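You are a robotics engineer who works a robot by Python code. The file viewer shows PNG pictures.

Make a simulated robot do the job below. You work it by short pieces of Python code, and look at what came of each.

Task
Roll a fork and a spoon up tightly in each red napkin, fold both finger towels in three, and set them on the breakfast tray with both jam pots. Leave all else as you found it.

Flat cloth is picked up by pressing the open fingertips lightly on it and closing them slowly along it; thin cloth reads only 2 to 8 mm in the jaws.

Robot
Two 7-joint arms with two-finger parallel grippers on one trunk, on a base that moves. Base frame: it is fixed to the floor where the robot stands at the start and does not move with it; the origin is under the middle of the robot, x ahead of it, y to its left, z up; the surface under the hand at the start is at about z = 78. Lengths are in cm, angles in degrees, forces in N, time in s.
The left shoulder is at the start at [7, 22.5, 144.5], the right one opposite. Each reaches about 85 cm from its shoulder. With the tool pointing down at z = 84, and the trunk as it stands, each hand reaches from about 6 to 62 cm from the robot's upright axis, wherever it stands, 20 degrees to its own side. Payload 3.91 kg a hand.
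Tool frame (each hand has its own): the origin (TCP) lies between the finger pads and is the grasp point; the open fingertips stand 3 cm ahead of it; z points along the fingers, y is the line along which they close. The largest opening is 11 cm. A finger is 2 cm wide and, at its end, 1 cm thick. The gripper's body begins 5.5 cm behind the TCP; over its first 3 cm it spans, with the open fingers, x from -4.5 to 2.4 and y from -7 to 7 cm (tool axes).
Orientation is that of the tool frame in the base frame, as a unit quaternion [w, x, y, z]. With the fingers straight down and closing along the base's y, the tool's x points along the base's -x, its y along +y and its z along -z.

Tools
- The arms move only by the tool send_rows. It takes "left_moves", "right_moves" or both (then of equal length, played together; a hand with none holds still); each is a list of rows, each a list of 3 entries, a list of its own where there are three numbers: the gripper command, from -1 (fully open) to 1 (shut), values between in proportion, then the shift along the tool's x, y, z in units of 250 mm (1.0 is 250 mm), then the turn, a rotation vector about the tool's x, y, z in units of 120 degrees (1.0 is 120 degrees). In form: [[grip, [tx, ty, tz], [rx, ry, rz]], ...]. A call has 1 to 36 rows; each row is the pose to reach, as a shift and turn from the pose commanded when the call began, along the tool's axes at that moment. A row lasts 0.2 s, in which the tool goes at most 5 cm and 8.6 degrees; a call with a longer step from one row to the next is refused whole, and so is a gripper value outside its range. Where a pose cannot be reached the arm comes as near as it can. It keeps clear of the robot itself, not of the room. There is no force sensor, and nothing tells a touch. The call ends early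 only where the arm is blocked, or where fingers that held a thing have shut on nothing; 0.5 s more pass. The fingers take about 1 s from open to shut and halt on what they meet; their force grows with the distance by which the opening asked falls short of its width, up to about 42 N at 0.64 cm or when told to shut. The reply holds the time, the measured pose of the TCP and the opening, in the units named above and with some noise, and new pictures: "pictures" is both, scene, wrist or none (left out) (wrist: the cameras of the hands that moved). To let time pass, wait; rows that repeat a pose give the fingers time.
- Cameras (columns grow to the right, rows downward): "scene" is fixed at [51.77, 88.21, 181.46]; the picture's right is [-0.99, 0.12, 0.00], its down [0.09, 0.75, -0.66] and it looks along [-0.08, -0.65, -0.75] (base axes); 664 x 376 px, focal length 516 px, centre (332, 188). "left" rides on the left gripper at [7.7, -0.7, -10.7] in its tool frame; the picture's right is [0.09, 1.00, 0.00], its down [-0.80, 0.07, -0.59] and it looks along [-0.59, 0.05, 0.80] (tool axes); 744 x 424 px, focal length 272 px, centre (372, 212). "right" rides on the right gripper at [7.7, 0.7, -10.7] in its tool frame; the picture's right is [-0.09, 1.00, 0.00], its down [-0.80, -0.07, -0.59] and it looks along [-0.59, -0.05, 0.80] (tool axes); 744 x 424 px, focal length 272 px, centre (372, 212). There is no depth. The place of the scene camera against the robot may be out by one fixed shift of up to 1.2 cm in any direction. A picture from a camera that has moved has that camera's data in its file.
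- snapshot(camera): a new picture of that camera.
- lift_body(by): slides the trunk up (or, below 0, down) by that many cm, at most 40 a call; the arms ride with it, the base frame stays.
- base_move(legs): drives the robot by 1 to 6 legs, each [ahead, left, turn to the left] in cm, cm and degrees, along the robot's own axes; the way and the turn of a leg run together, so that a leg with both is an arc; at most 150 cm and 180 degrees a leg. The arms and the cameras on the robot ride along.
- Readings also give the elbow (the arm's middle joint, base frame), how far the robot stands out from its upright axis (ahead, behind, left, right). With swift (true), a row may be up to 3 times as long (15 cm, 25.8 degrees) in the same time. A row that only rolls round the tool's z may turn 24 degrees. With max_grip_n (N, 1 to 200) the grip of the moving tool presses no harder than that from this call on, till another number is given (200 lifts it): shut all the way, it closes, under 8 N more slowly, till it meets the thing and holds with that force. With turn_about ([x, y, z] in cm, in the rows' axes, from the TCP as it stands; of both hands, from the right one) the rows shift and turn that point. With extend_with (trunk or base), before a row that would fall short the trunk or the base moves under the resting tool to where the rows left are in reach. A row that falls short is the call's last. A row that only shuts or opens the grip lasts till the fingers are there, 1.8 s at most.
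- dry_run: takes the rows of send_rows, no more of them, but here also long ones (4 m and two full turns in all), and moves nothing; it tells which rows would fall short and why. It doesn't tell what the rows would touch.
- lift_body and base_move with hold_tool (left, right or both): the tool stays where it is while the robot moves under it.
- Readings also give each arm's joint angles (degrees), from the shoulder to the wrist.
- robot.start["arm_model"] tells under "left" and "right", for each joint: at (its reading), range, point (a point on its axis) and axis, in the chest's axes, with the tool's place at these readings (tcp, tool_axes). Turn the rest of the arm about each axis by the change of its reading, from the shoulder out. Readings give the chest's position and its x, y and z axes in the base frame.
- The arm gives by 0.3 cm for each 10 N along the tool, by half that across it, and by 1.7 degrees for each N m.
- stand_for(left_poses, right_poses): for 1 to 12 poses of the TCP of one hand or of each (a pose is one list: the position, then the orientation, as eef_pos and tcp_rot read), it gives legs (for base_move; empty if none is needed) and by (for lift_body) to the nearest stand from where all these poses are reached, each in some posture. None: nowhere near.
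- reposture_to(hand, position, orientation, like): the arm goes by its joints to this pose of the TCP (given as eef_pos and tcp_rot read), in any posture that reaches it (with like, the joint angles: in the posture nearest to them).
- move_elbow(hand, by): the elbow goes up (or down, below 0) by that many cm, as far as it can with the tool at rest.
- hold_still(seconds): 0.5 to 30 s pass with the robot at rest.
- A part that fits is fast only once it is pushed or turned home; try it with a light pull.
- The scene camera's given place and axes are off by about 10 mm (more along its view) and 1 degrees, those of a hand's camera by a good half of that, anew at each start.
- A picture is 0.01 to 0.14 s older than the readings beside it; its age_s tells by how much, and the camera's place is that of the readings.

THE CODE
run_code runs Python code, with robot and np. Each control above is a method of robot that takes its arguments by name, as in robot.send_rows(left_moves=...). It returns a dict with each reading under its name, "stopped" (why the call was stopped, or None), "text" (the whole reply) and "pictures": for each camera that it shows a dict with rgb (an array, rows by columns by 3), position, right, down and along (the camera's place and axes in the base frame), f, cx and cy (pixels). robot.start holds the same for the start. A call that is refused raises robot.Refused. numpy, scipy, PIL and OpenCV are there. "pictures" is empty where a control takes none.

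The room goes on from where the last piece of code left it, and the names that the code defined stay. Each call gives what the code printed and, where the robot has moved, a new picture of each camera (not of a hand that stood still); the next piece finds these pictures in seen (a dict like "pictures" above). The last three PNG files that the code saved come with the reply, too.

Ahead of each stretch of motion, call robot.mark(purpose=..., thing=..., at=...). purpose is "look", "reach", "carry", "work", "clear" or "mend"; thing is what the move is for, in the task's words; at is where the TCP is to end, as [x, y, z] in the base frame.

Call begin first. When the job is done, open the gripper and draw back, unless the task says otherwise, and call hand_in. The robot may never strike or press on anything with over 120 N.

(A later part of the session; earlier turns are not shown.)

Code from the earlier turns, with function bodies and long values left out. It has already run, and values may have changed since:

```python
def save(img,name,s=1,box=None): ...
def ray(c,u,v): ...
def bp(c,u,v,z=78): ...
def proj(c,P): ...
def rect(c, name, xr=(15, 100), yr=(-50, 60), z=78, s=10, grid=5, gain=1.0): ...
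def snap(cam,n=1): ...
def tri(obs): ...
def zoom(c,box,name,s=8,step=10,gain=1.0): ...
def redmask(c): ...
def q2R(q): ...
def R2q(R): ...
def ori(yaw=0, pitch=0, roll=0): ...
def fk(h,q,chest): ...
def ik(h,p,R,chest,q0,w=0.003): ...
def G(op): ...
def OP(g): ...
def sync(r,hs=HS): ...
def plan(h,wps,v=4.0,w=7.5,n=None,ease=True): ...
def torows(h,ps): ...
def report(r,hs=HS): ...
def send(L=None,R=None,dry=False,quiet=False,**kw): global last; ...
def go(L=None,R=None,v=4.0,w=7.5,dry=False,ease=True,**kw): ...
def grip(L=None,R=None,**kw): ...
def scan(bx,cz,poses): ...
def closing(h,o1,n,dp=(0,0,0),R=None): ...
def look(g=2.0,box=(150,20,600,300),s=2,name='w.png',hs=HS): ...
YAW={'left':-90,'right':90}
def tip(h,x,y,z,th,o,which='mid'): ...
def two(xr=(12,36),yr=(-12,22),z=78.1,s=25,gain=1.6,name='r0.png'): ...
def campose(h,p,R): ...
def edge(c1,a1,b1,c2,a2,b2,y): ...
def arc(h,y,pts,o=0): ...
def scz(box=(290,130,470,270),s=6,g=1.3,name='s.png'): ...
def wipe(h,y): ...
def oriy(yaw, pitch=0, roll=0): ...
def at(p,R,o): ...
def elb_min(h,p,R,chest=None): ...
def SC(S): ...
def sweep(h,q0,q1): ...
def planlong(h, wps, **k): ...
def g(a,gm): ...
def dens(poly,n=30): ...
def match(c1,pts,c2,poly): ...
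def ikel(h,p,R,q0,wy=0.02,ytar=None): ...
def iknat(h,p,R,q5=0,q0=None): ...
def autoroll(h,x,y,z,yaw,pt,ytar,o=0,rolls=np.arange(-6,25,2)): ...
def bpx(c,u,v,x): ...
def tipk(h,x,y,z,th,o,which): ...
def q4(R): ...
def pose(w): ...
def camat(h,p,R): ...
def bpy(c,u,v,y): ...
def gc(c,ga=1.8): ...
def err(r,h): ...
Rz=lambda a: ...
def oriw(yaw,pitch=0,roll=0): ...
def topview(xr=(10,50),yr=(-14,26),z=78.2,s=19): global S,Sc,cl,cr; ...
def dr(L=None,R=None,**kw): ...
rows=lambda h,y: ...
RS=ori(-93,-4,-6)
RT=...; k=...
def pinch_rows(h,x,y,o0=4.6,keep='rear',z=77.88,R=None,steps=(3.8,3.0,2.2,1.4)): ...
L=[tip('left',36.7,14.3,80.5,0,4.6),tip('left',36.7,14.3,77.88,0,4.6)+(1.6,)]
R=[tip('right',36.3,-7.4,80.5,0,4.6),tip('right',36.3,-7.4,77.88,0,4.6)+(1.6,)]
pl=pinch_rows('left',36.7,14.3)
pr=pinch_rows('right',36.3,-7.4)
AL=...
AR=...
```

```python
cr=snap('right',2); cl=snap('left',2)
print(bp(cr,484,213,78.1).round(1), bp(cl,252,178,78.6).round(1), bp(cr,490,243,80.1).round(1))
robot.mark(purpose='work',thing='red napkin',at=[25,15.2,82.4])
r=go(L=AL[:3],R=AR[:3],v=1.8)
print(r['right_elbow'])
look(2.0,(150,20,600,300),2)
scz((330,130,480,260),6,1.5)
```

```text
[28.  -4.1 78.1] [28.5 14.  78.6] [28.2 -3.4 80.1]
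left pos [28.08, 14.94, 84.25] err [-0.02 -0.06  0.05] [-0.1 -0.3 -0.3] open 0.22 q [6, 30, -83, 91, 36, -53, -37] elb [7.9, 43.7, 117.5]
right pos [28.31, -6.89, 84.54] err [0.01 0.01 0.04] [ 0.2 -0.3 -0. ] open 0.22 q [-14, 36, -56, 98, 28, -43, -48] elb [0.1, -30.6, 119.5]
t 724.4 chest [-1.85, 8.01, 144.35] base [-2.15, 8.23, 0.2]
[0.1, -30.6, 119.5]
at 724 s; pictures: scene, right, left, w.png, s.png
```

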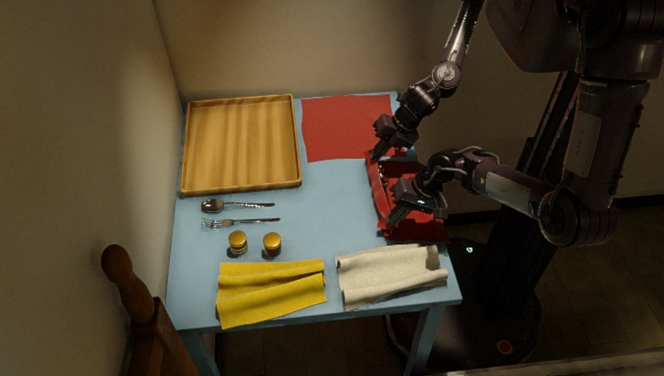

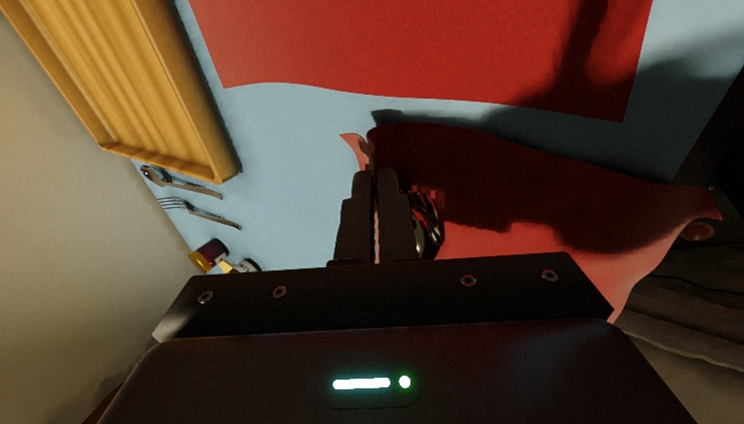

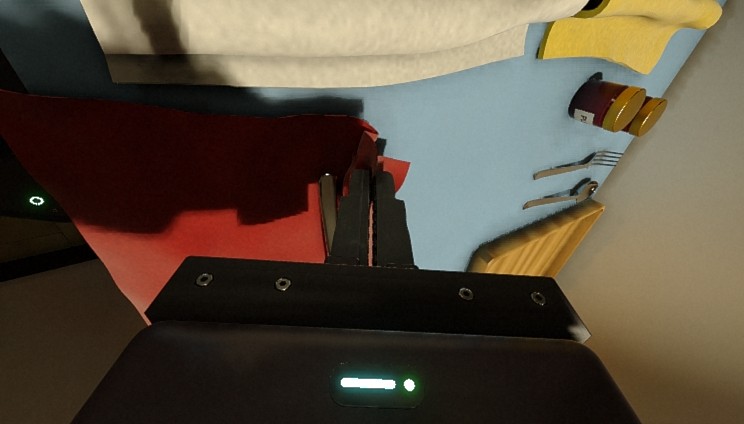

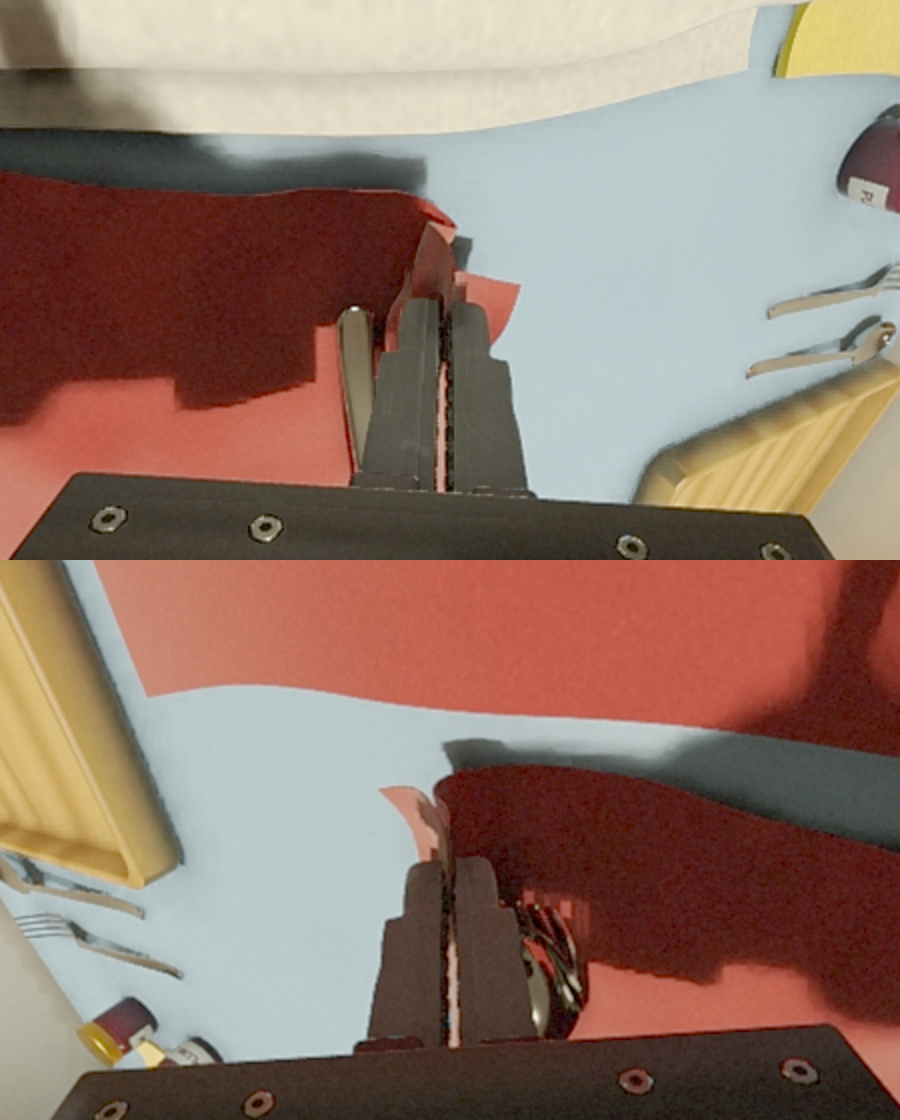

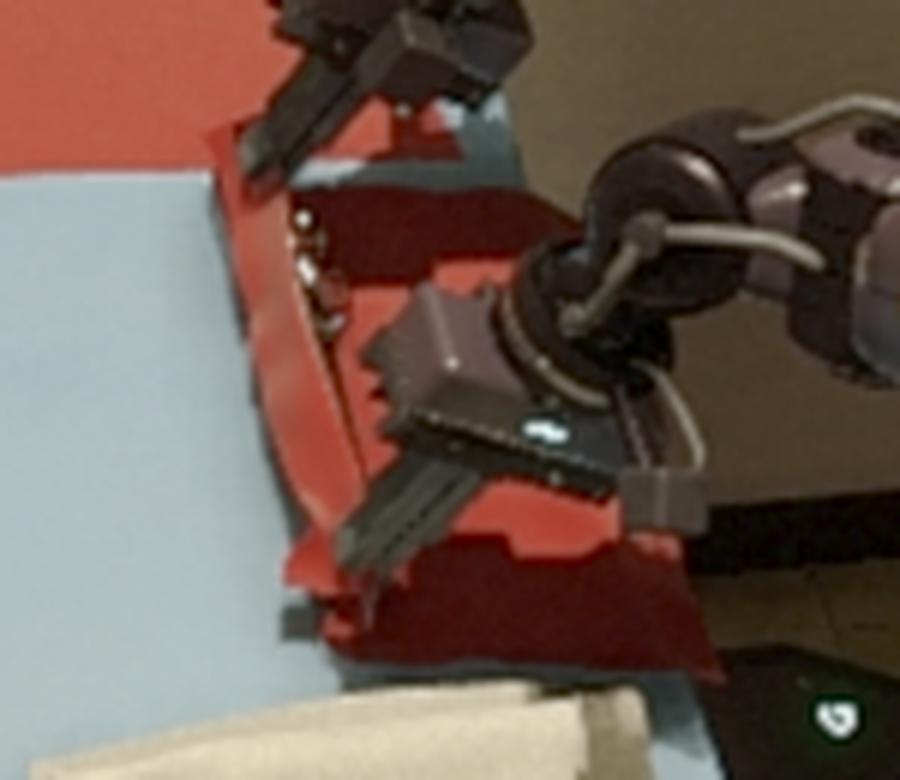

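```python
L=[tip('left',28.2,15.1,81.1,-34,0),tip('left',26.8,15.2,80.1,-38,0)]
R=[tip('right',28.4,-6.8,81.5,-32,0),tip('right',27.1,-6.7,80.5,-33,0)]
if dr(L=L,R=R): r=go(L=L,R=R,v=1.3)
print(r['right_elbow'])
look(2.2,(200,60,520,300),3)
scz((330,130,480,260),6,1.5)
```

```text
OK 
left pos [24.94, 15.13, 82.48] err [-0.01 -0.07  0.02] [-0.2 -0.1  0. ] open 0.22 q [4, 26, -92, 84, 53, -44, -40] elb [6.9, 42.1, 116.7]
right pos [25.53, -6.64, 83.05] err [0.06 0.06 0.03] [-0.1  0.2 -0.1] open 0.22 q [-16, 35, -60, 95, 36, -37, -50] elb [-0.9, -30.0, 119.4]
t 725.7 chest [-1.84, 8.02, 144.35] base [-2.14, 8.23, 0.2]
[-0.9, -30.0, 119.4]
at 726 s; pictures: scene, right, left, w.png, s.png
```

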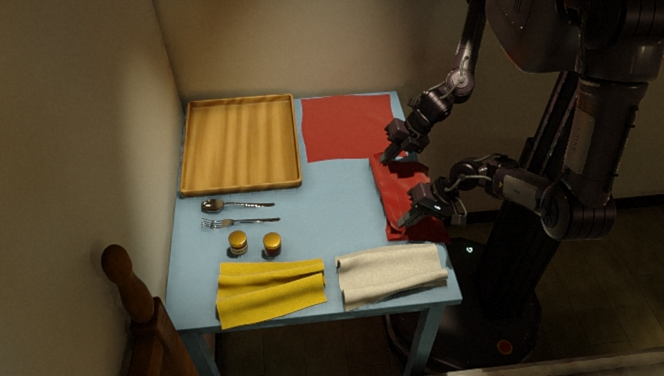

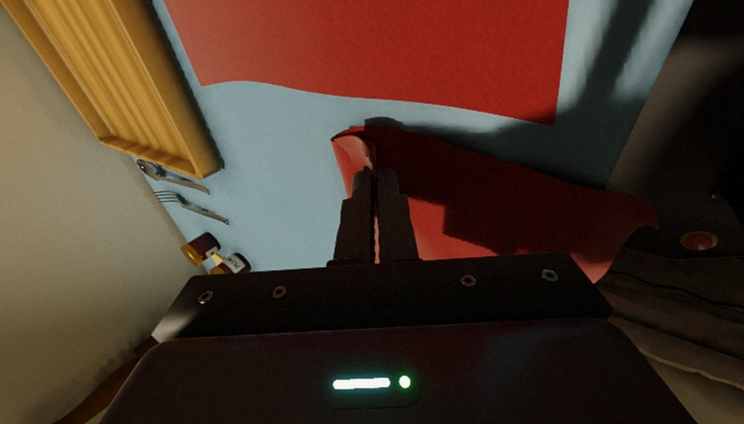

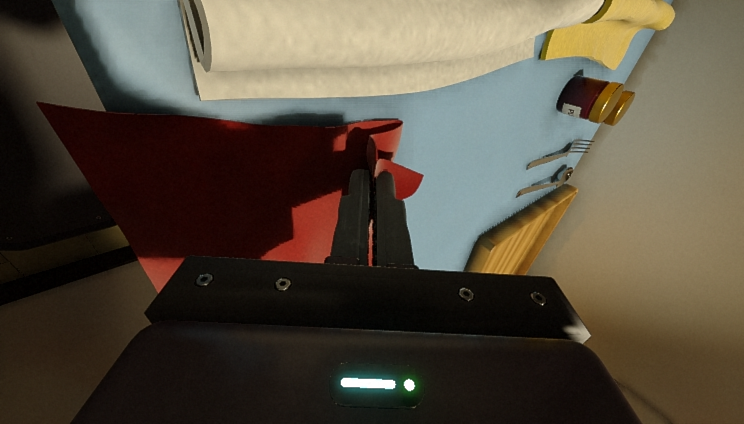

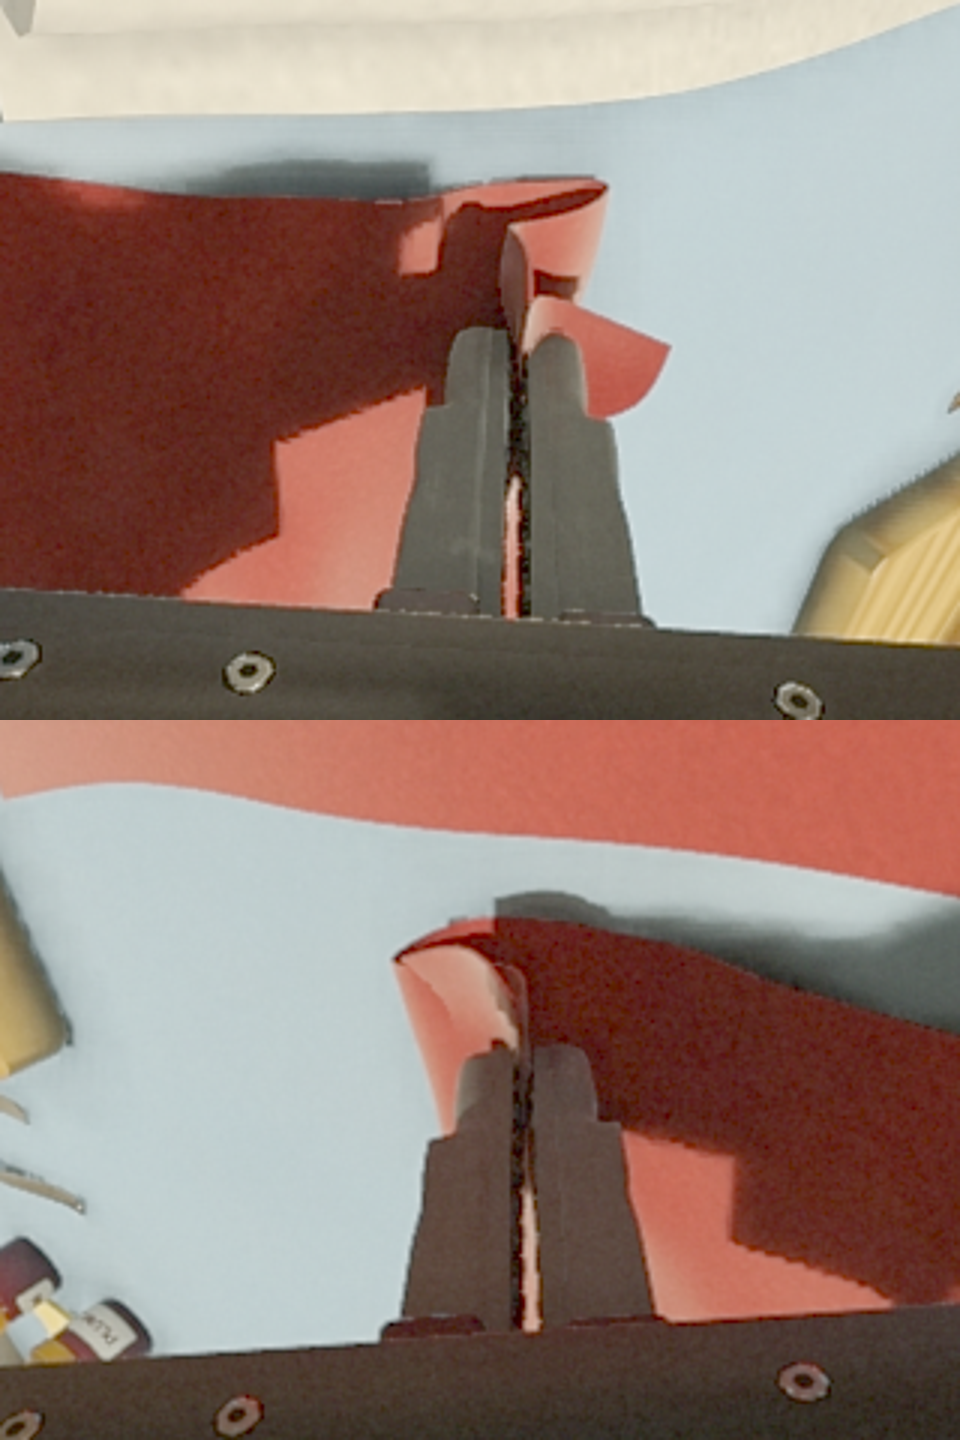

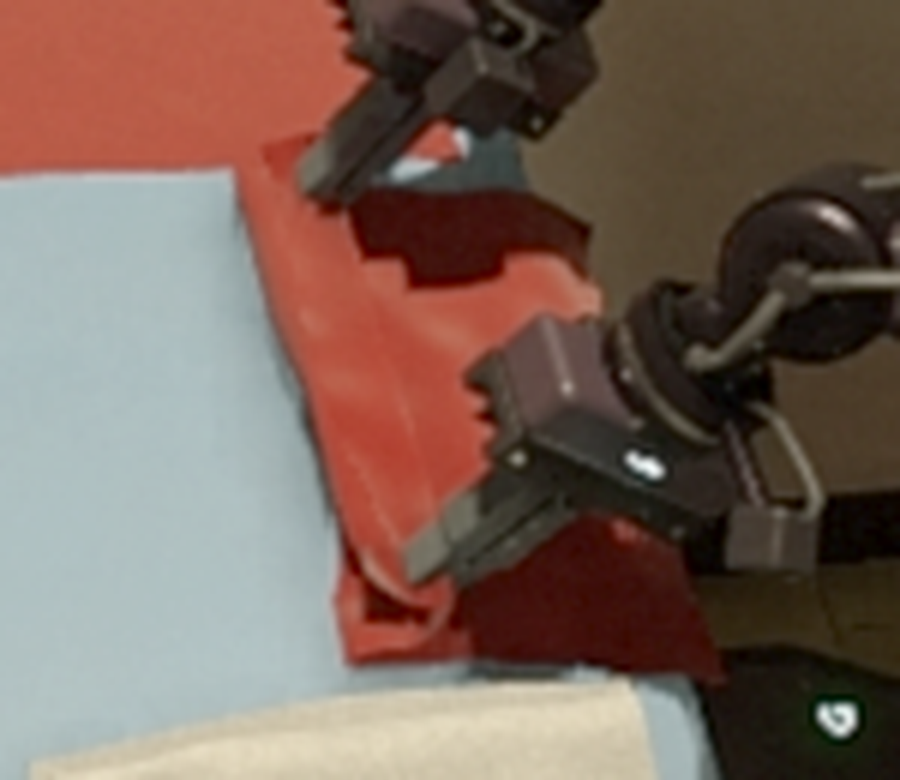

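```python
cr=snap('right',2); cl=snap('left',2); S=snap('scene',3); Sc=SC(S)
print('L fold',tri([(cl,402,122),(Sc,330+348/6,130+662/6)]))
print('R fold',tri([(cr,332,139.5),(Sc,330+234/6,130+170/6)]))
for z in (78.5,79.5,80.3):
    print(z,[bp(Sc,330+u/6,130+v/6,z).round(1)[:2].tolist() for u,v in [(243,215),(270,300),(303,390),(335,500),(337,600),(352,215),(395,360),(430,470)]])
```

```text
L fold (array([30.00390751, 17.55929871, 78.59636068]), [array([0.1, 0.4]), array([0.1, 0.1])])
R fold (array([30.25039476, -8.61067068, 80.39767908]), [array([-4. , -2.3]), array([0.8, 0.6])])
78.5 [[30.1, -7.8], [29.7, -2.4], [29.2, 2.9], [29.0, 9.1], [29.8, 14.3], [25.1, -7.2], [24.9, 1.7], [24.6, 8.0]]
79.5 [[30.3, -6.8], [30.0, -1.6], [29.4, 3.8], [29.2, 9.9], [30.1, 15.1], [25.4, -6.3], [25.1, 2.6], [24.9, 8.8]]
80.3 [[30.5, -6.1], [30.1, -0.9], [29.6, 4.4], [29.4, 10.5], [30.2, 15.6], [25.6, -5.5], [25.4, 3.2], [25.1, 9.4]]
at 726 s; pictures: none, as the robot has not moved
```

```python
r=grip(L=1.8,R=1.8,quiet=True)
robot.mark(purpose='reach',thing='red napkin',at=[11,16.3,85])
L=[tip('left',24.4,15.2,83,-38,1.8),tip('left',19,15.9,84.5,-38,4),tip('left',14.5,16.3,83,-40,5)]
R=[tip('right',24.9,-6.7,83.5,-33,1.8),tip('right',19,-4.6,84.5,-35,4),tip('right',14.5,-3.8,83,-38,5)]
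print(elb_min('right',R[-1][0],R[-1][1]))
if dr(L=L[:2],R=R[:2]): r=go(L=L[:2],R=R[:2],v=2.5)
print(r['right_elbow'])
topview((10,42),(-12,22),78.6,23)
look(2.2,(200,20,600,300),2.5)
```

```text
-32.14075954709594
OK 
left pos [17.11, 15.88, 86.88] err [-0.04 -0.02  0.02] [ 0.2  0.2 -0.1] open 4.0 q [0, 29, -101, 94, 73, -44, -54] elb [4.2, 43.5, 117.3]
right pos [17.28, -4.59, 86.94] err [ 0.    0.01 -0.02] [-0.  -0.1  0. ] open 4.01 q [-24, 35, -68, 102, 55, -32, -62] elb [-4.8, -30.3, 120.8]
t 728.7 chest [-1.96, 8.03, 144.38] base [-2.14, 8.23, 0.2]
[-4.8, -30.3, 120.8]
at 729 s; pictures: scene, right, left, r.png, s.png, w.png
```

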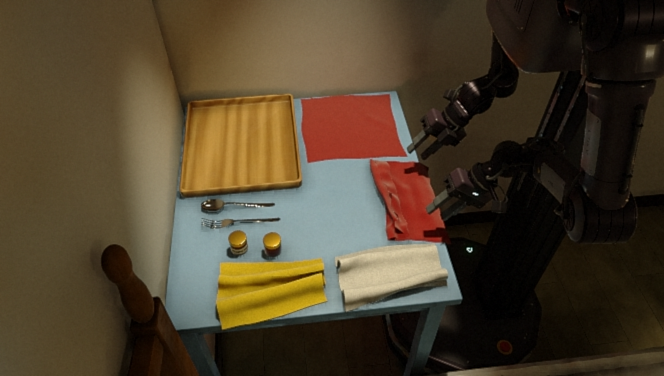

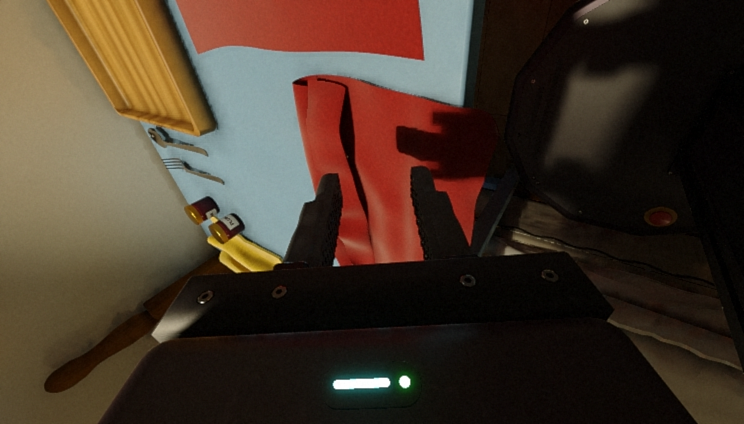

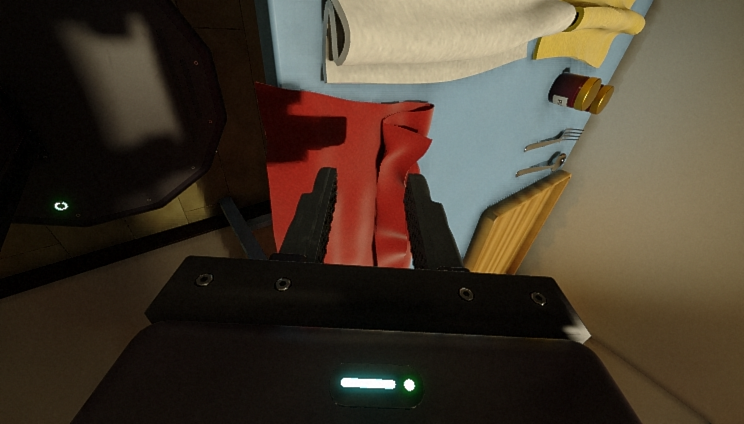

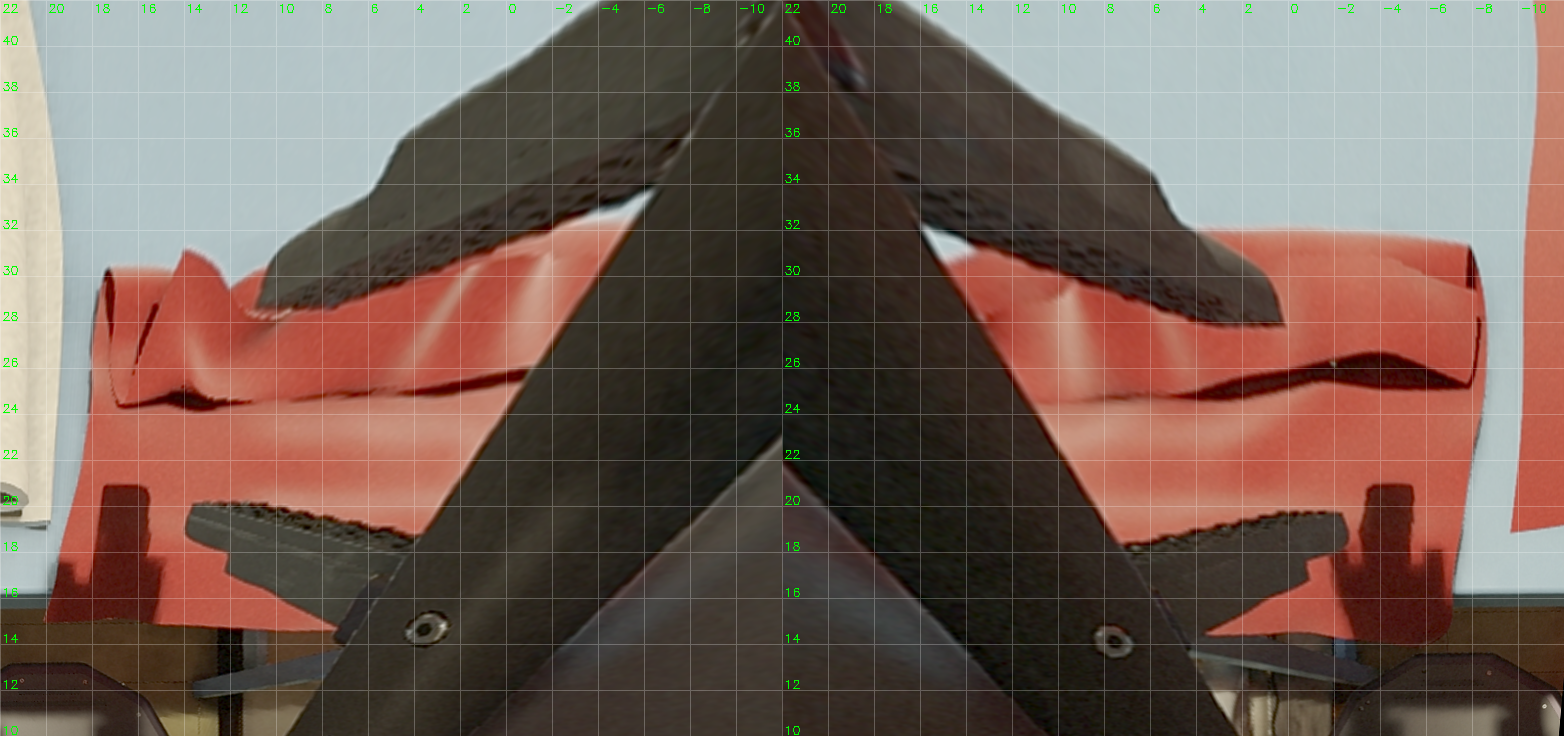

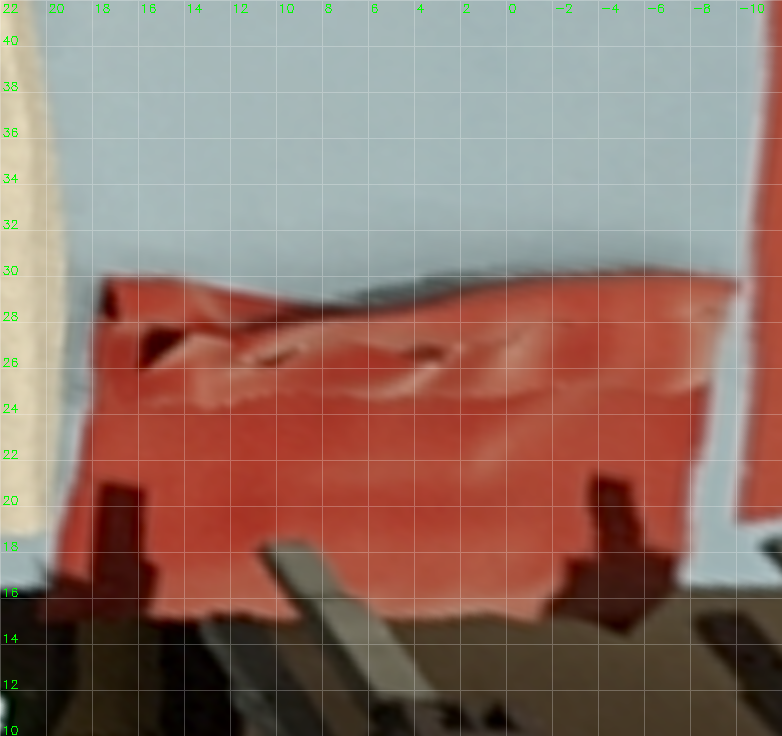

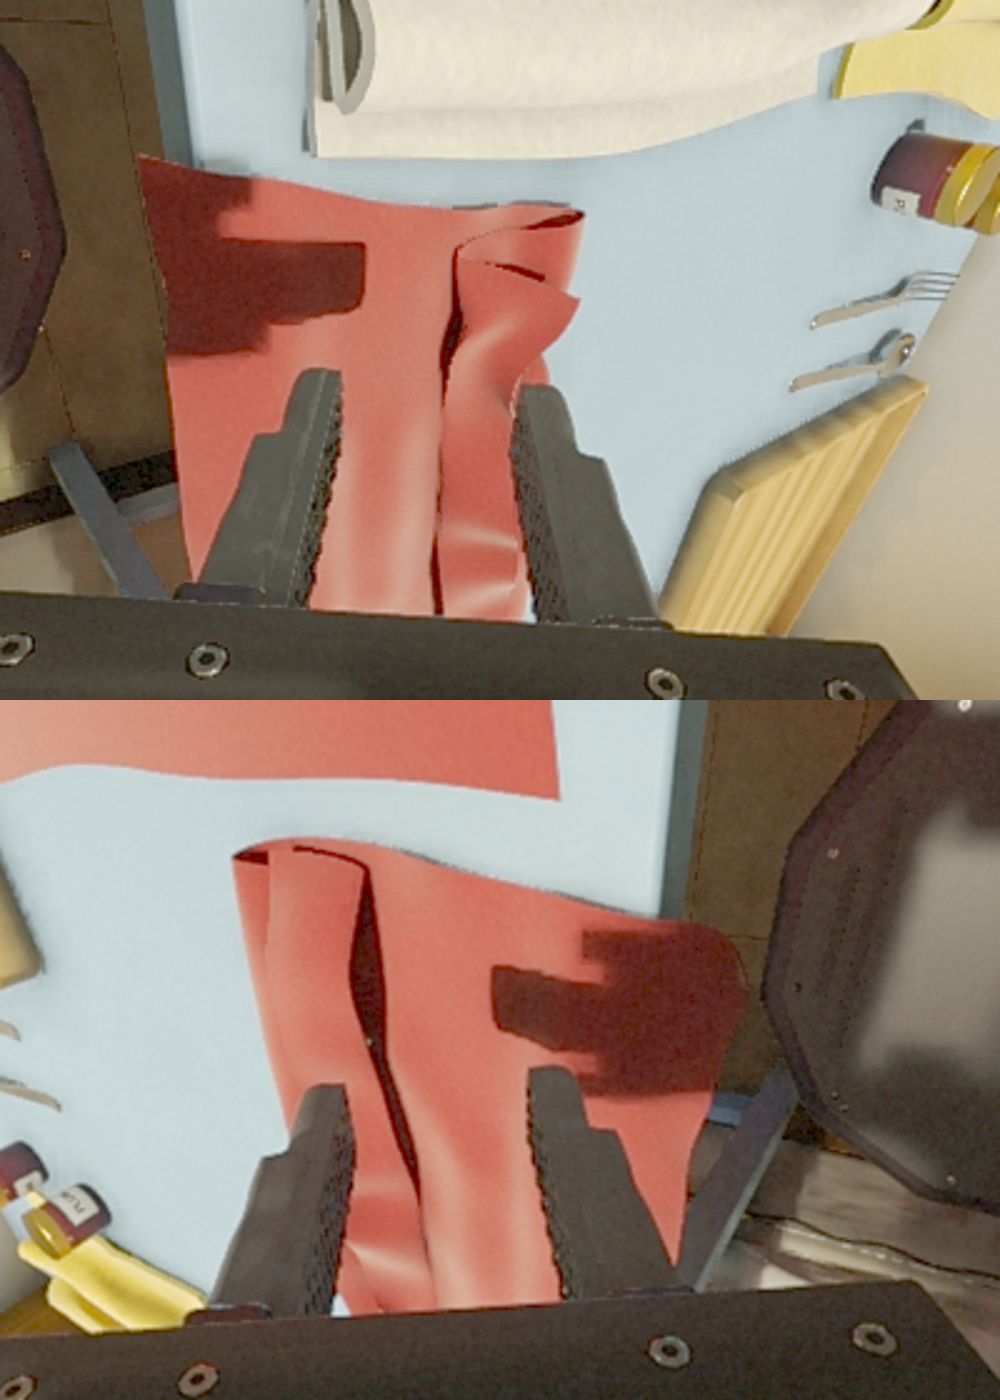

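```python
def low(h,x,y,z,th,o):
    """pose with the outer tip corner of the rear finger at x,z (th<0)"""
    t=np.radians(th); n=np.array([np.cos(t),0,-np.sin(t)])
    p=np.array([x,y,z])+(o/2+1)*n
    return tip(h,p[0],p[1],p[2],th,o)
robot.mark(purpose='work',thing='red napkin',at=[18.5,16,82])
L=[low('left',19.3,16,80,-38,4.6),low('left',19.6,16,77.85,-38,4.6)+(1.2,)]
R=[low('right',19.1,-3.9,80,-35,4.6),low('right',19.4,-3.9,77.85,-35,4.6)+(1.2,)]
if dr(L=L,R=R): r=go(L=L,R=R,v=2.5)
print(err(r,'left'),err(r,'right'))
```

```text
OK 
left pos [20.35, 15.95, 82.52] err [-0.   -0.05  0.27] [ 0.2 -0.   0.2] open 4.54 q [1, 27, -96, 84, 60, -43, -43] elb [5.2, 42.4, 116.8]
right pos [20.44, -3.91, 82.44] err [ 0.06 -0.01  0.24] [ 0.  -0.1 -0.1] open 4.46 q [-20, 30, -65, 91, 47, -31, -56] elb [-3.2, -27.8, 118.8]
t 730.3 chest [-2.01, 8.05, 144.4] base [-2.14, 8.23, 0.2]
[-0.00345106 -0.05        0.27428487] [ 0.05752756 -0.01        0.23974163]
at 730 s; pictures: scene, right, left
```

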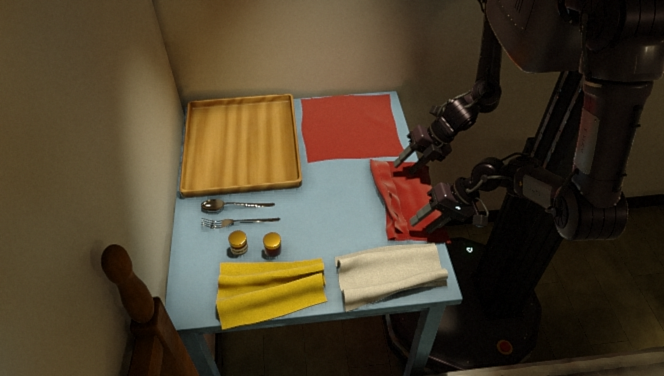

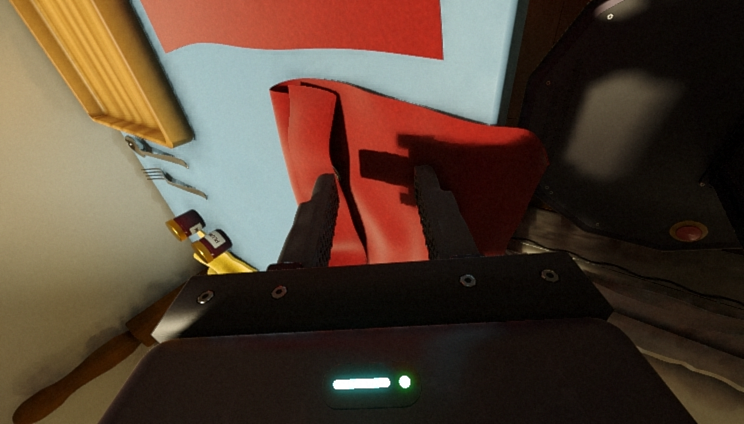

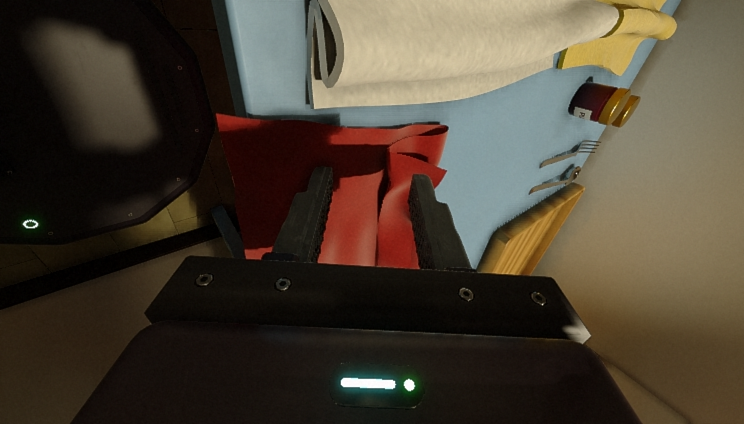

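```python
L=[low('left',18.2,16,77.95,-38,4.6)]; R=[low('right',18.6,-3.9,77.95,-35,4.6)]
r=go(L=L,R=R,v=0.6,quiet=True)
robot.mark(purpose='reach',thing='red napkin',at=[12.5,16.2,79.5])
L=[low('left',17.8,16,79.3,-38,4.6),tip('left',13.2,16.2,79.8,-41,5,'rear'),tip('left',12.2,16.3,77.8,-43,5,'rear'),tip('left',12.6,16.3,75.6,-45,5,'rear')]
R=[low('right',18.2,-3.9,79.3,-35,4.6),tip('right',13.2,-3.6,79.8,-39,5,'rear'),tip('right',12.2,-3.5,77.8,-42,5,'rear'),tip('right',12.6,-3.5,75.3,-45,5,'rear')]
print([round(elb_min('right',w[0],w[1]),1) for w in R])
if dr(L=L,R=R): r=go(L=L,R=R,v=2.2)
print(r['right_elbow'])
look(2.2,(200,20,600,300),2.5)
scz((330,130,480,260),6,1.5)
```

```text
[np.float64(-31.7), np.float64(-31.1), np.float64(-29.5), np.float64(-27.4)]
OK 
left pos [12.18, 16.24, 79.56] err [-0.07 -0.06  0.07] [ 0.2 -0.2 -0.1] open 4.9 q [-1, 17, -114, 64, 76, -40, -33] elb [3.4, 37.6, 115.2]
right pos [12.24, -3.52, 79.23] err [-0.01 -0.02  0.04] [ 0.1 -0.1  0.1] open 4.91 q [-26, 21, -71, 72, 60, -9, -51] elb [-6.6, -23.6, 118.3]
t 733.6 chest [-2.03, 8.04, 144.4] base [-2.14, 8.23, 0.2]
[-6.6, -23.6, 118.3]
at 734 s; pictures: scene, right, left, w.png, s.png
```

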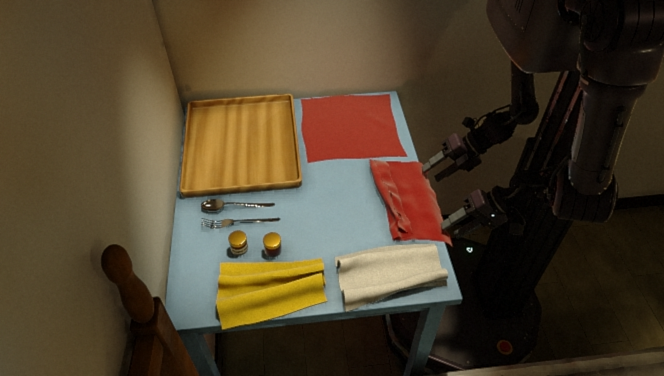

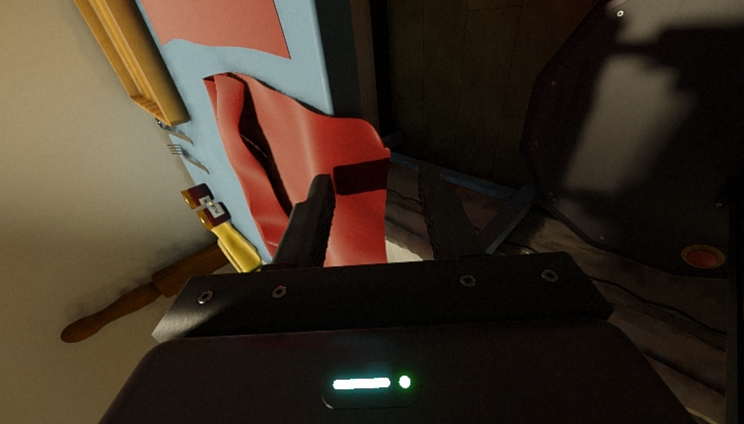

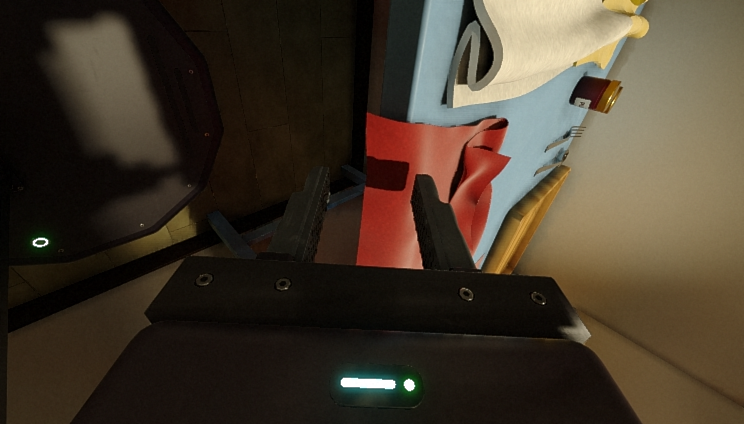

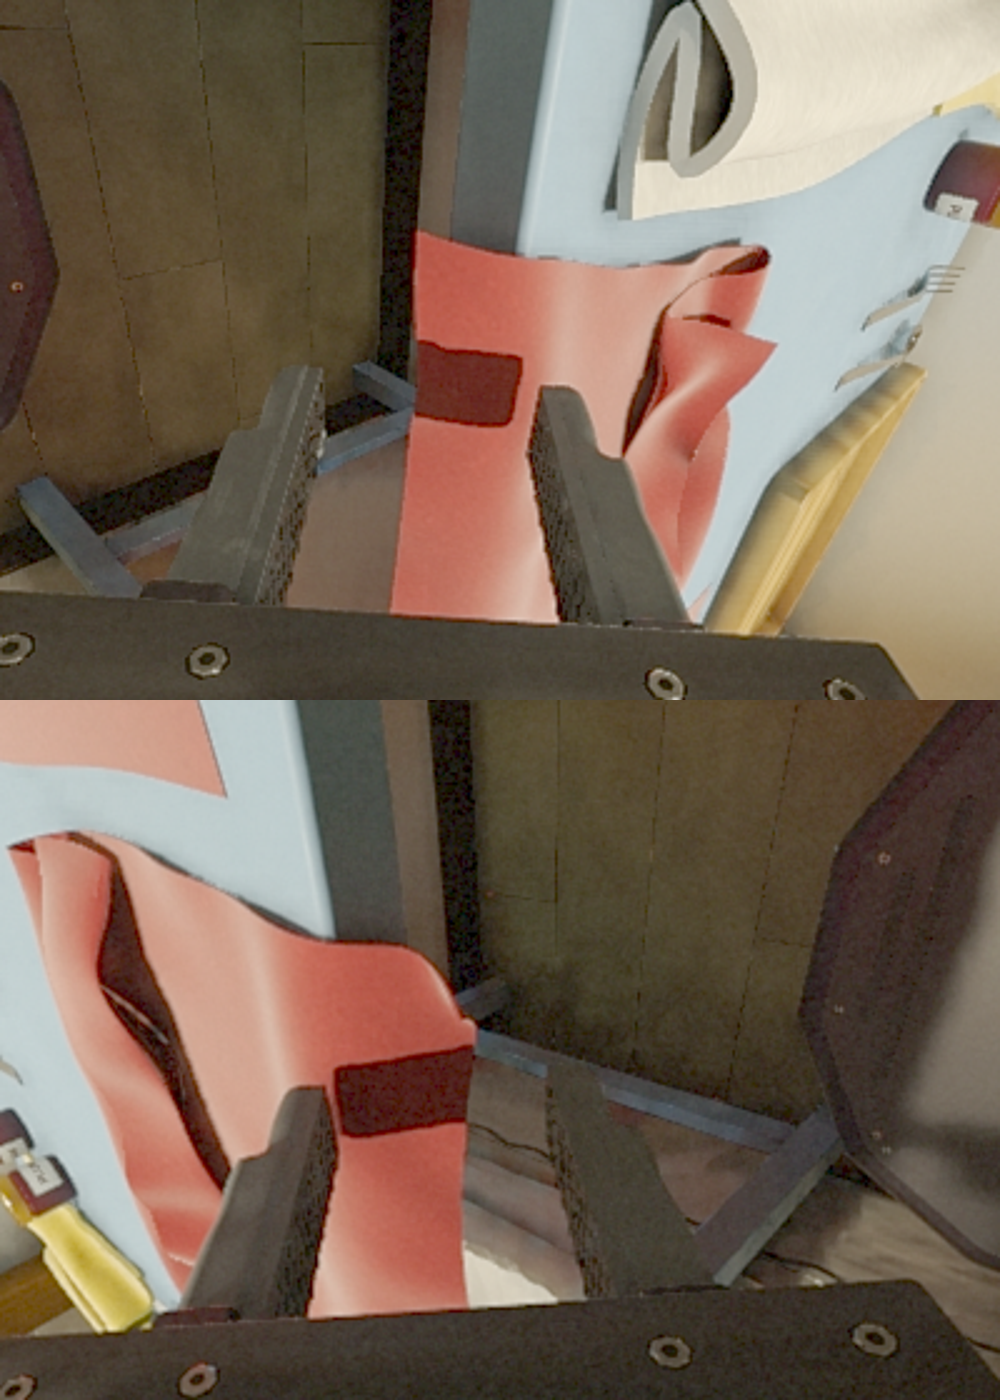

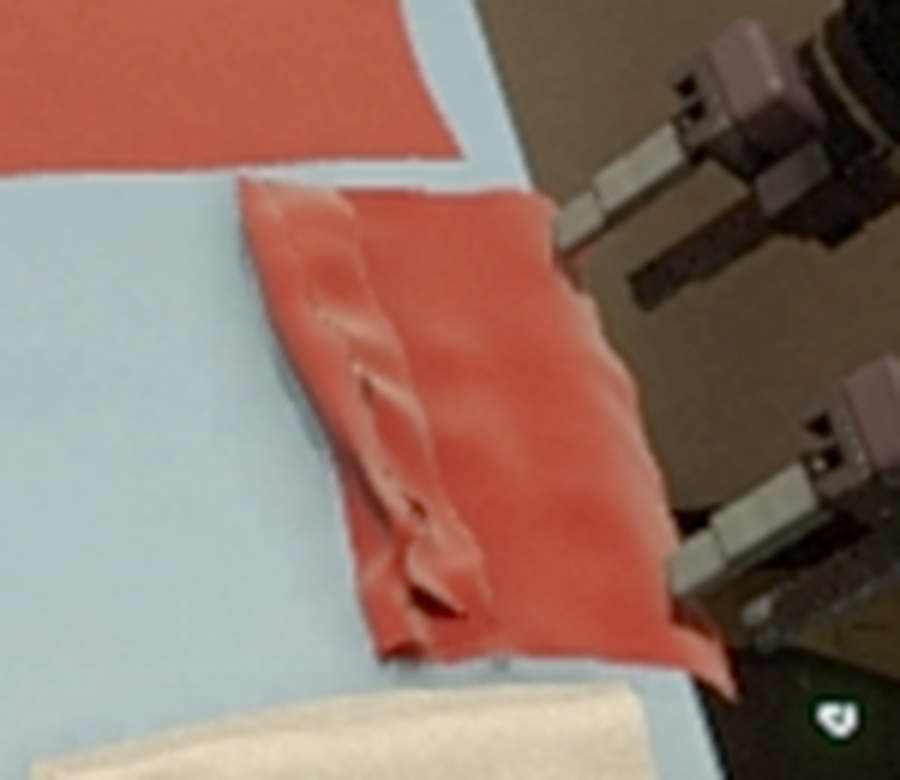

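```python
L=[tip('left',14.8,16.3,75.6,-45,5,'rear'),tip('left',15.7,16.3,75.8,-45,5,'rear'),tip('left',15.6,16.3,77.6,-45,5,'rear')]
R=[tip('right',14.8,-3.5,75.1,-45,5,'rear'),tip('right',15.7,-3.5,75.5,-45,5,'rear'),tip('right',15.6,-3.5,77.6,-45,5,'rear')]
if dr(L=L,R=R):
    r=go(L=L,R=R,v=1.3)
    r=grip(L=0,R=0,max_grip_n=15)
print(r['right_elbow'])
look(2.2,(200,20,600,300),2.5)
scz((330,130,480,260),6,1.5)
```

```text
OK 
left pos [15.23, 16.33, 81.5] err [-0.02  0.03  0.01] [ 0.1 -0.1 -0.1] open 4.9 q [2, 21, -113, 72, 76, -41, -37] elb [5.3, 39.5, 115.7]
right pos [15.22, -3.52, 81.46] err [-0.03 -0.02 -0.03] [0.  0.  0.1] open 4.91 q [-24, 25, -71, 80, 59, -14, -54] elb [-5.5, -25.5, 118.5]
t 735.4 chest [-1.97, 8.04, 144.37] base [-2.14, 8.23, 0.2]
left pos [15.24, 16.27, 81.52] err [-0.01 -0.03  0.03] [ 0.1  0.2 -0.1] open 0.18 q [2, 21, -113, 73, 76, -42, -38] elb [5.2, 39.5, 115.7]
right pos [15.26, -3.49, 81.49] err [0.01 0.01 0.  ] [ 0.2 -0.2  0.1] open 0.22 q [-24, 25, -71, 80, 59, -14, -54] elb [-5.5, -25.5, 118.5]
t 740.5 chest [-1.98, 8.04, 144.37] base [-2.14, 8.23, 0.2]
[-5.5, -25.5, 118.5]
at 742 s; pictures: scene, right, left, w.png, s.png
```

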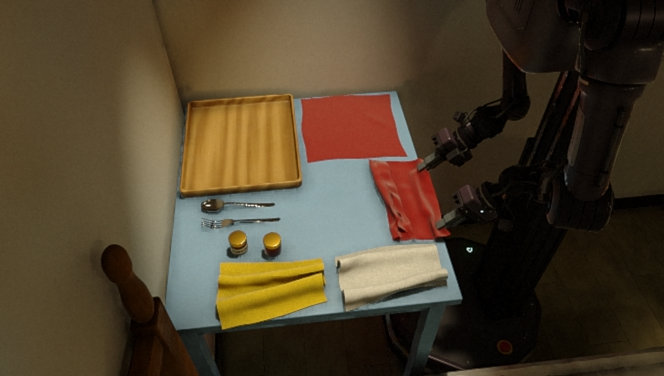

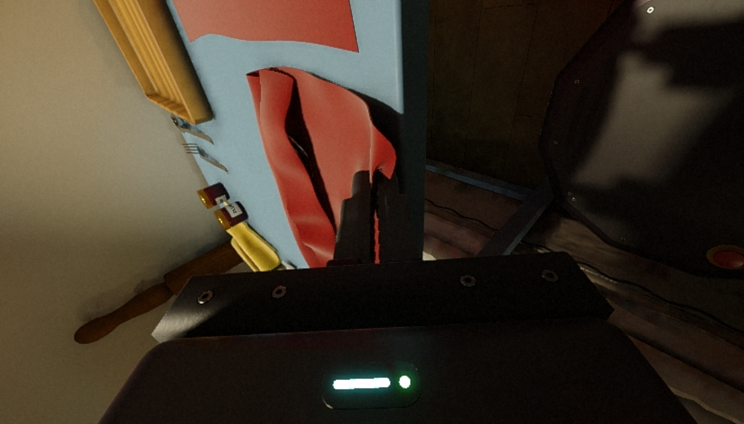

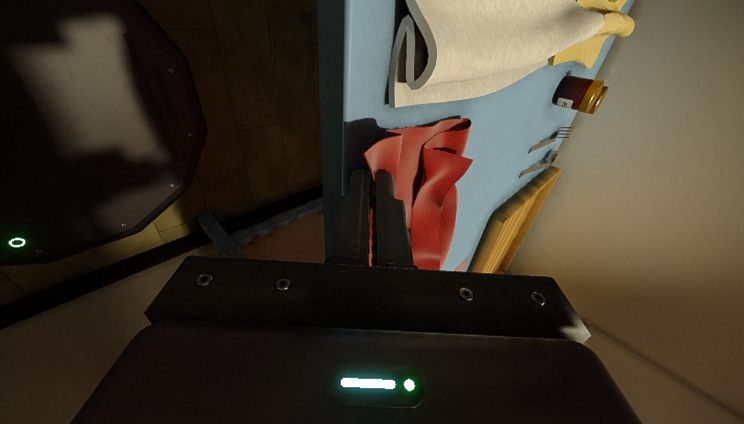

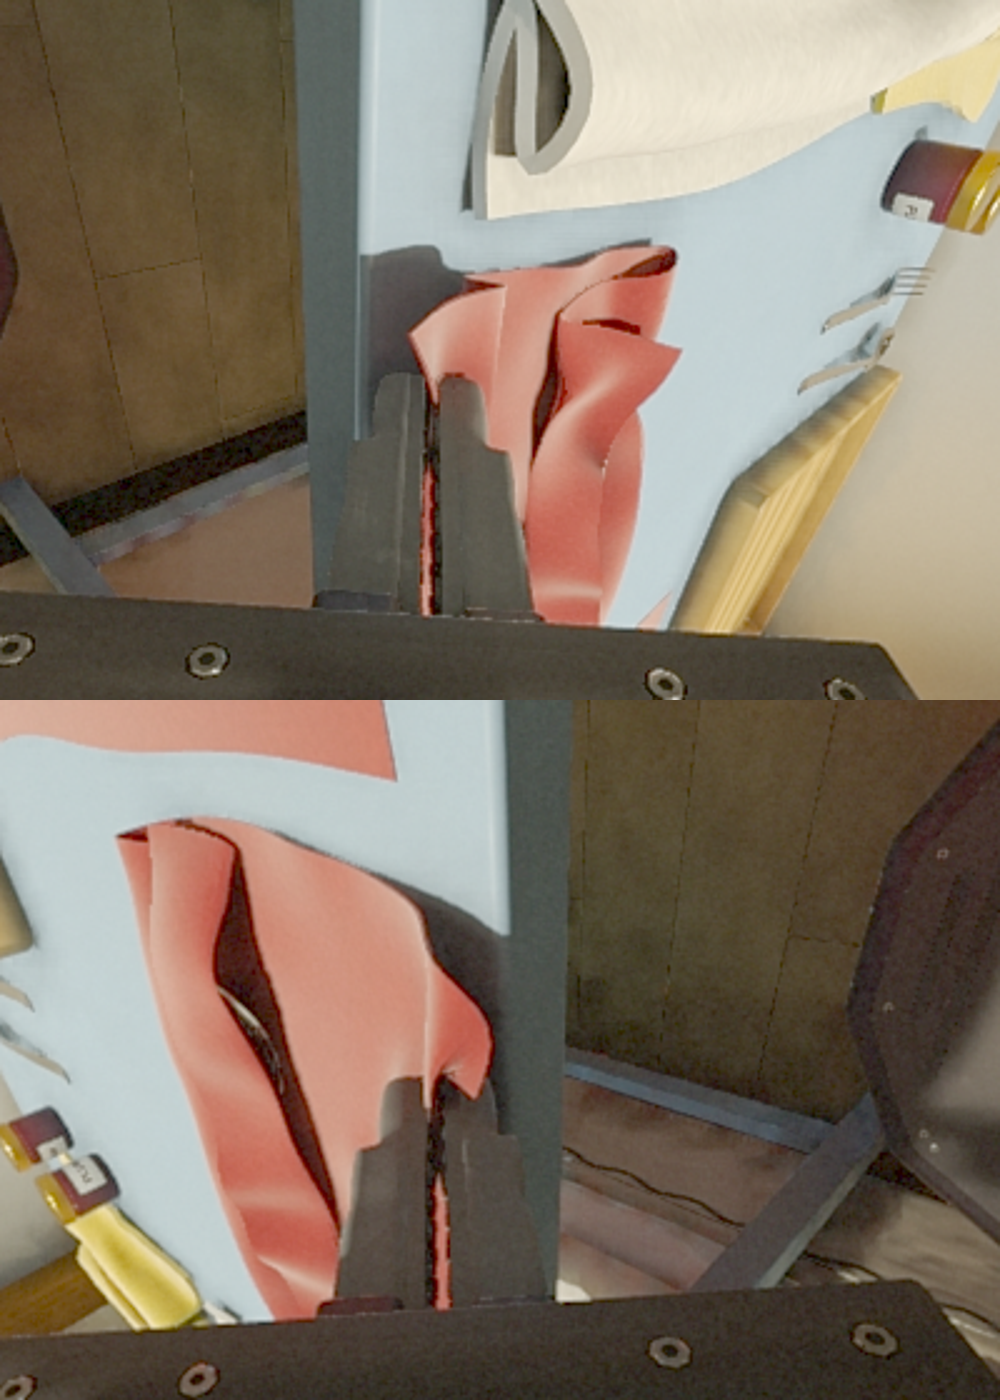

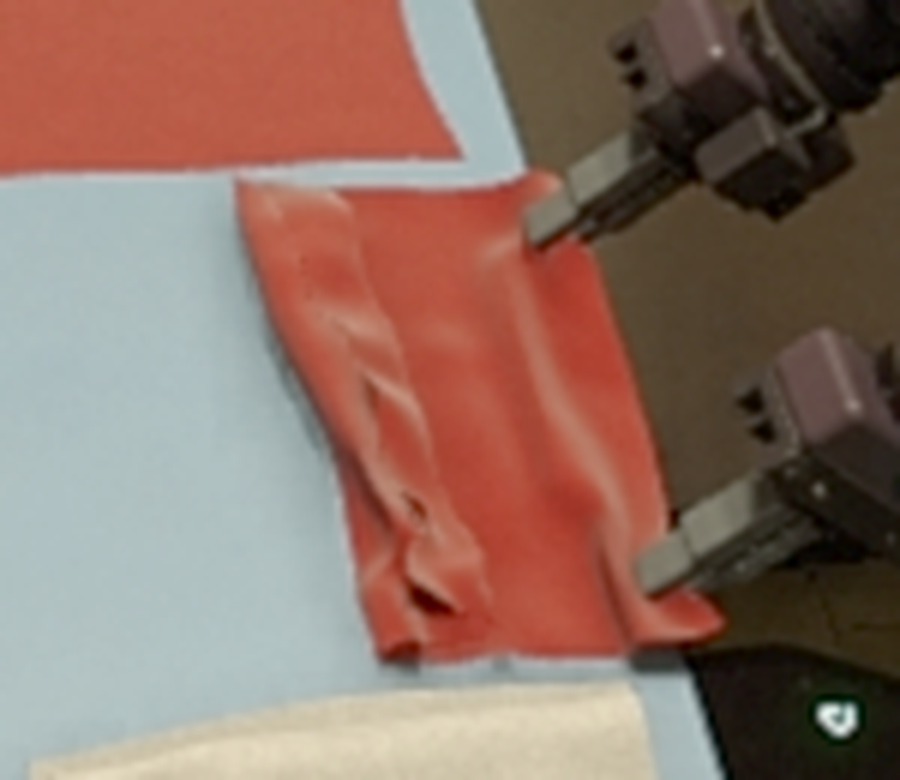

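```python
S=snap('scene',3); Sc=SC(S)
print([bp(Sc,330+u/6,130+v/6,z).round(1)[:2].tolist() for u,v,z in [(238,182,80),(275,335,80),(335,460,79.3),(380,655,78.6),(347,195,80),(405,360,79.5),(440,500,79),(490,630,78.7)]])
pts=[(17.6,82,-40,0.0),(19,85,-28,0.15),(22.5,87.2,-14,0.4),(26.8,87.4,0,0.65),(30.6,85.2,10,0.85),(32.7,82,16,1.0)]
BL=[tip('left',x,16.3-1.3*f,z,th,0) for x,z,th,f in pts]
BR=[tip('right',x,-3.5-1.3*f,z,th,0) for x,z,th,f in pts]
print([round(elb_min('right',w[0],w[1]),1) for w in BR])
robot.mark(purpose='work',thing='red napkin',at=[34,15,82.3])
if dr(L=BL,R=BR): r=go(L=BL,R=BR,v=2.4)
print(r['right_elbow'])
look(2.2,(200,20,600,300),2.5)
scz((330,130,480,260),6,1.5)
```

```text
[[30.3, -8.5], [30.2, 0.9], [28.7, 7.6], [28.6, 17.3], [25.5, -7.1], [24.7, 2.6], [24.7, 10.0], [24.0, 16.7]]
[np.float64(-31.3), np.float64(-33.8), np.float64(-34.8), np.float64(-33.7), np.float64(-30.8), np.float64(-27.3)]
OK 
left pos [33.56, 14.89, 84.88] err [ 0.03 -0.11 -0.  ] [-0.1  0.  -0.1] open 0.18 q [0, -5, -17, 72, -17, -90, -56] elb [7.0, 27.5, 114.6]
right pos [33.55, -4.83, 84.85] err [ 0.02 -0.03 -0.03] [0.3 0.  0.1] open 0.22 q [-3, -3, -10, 78, -12, -90, -68] elb [5.3, -12.7, 114.4]
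t 748.9 chest [-1.71, 8.04, 144.42] base [-2.15, 8.23, 0.2]
[5.3, -12.7, 114.4]
at 749 s; pictures: scene, right, left, w.png, s.png
```

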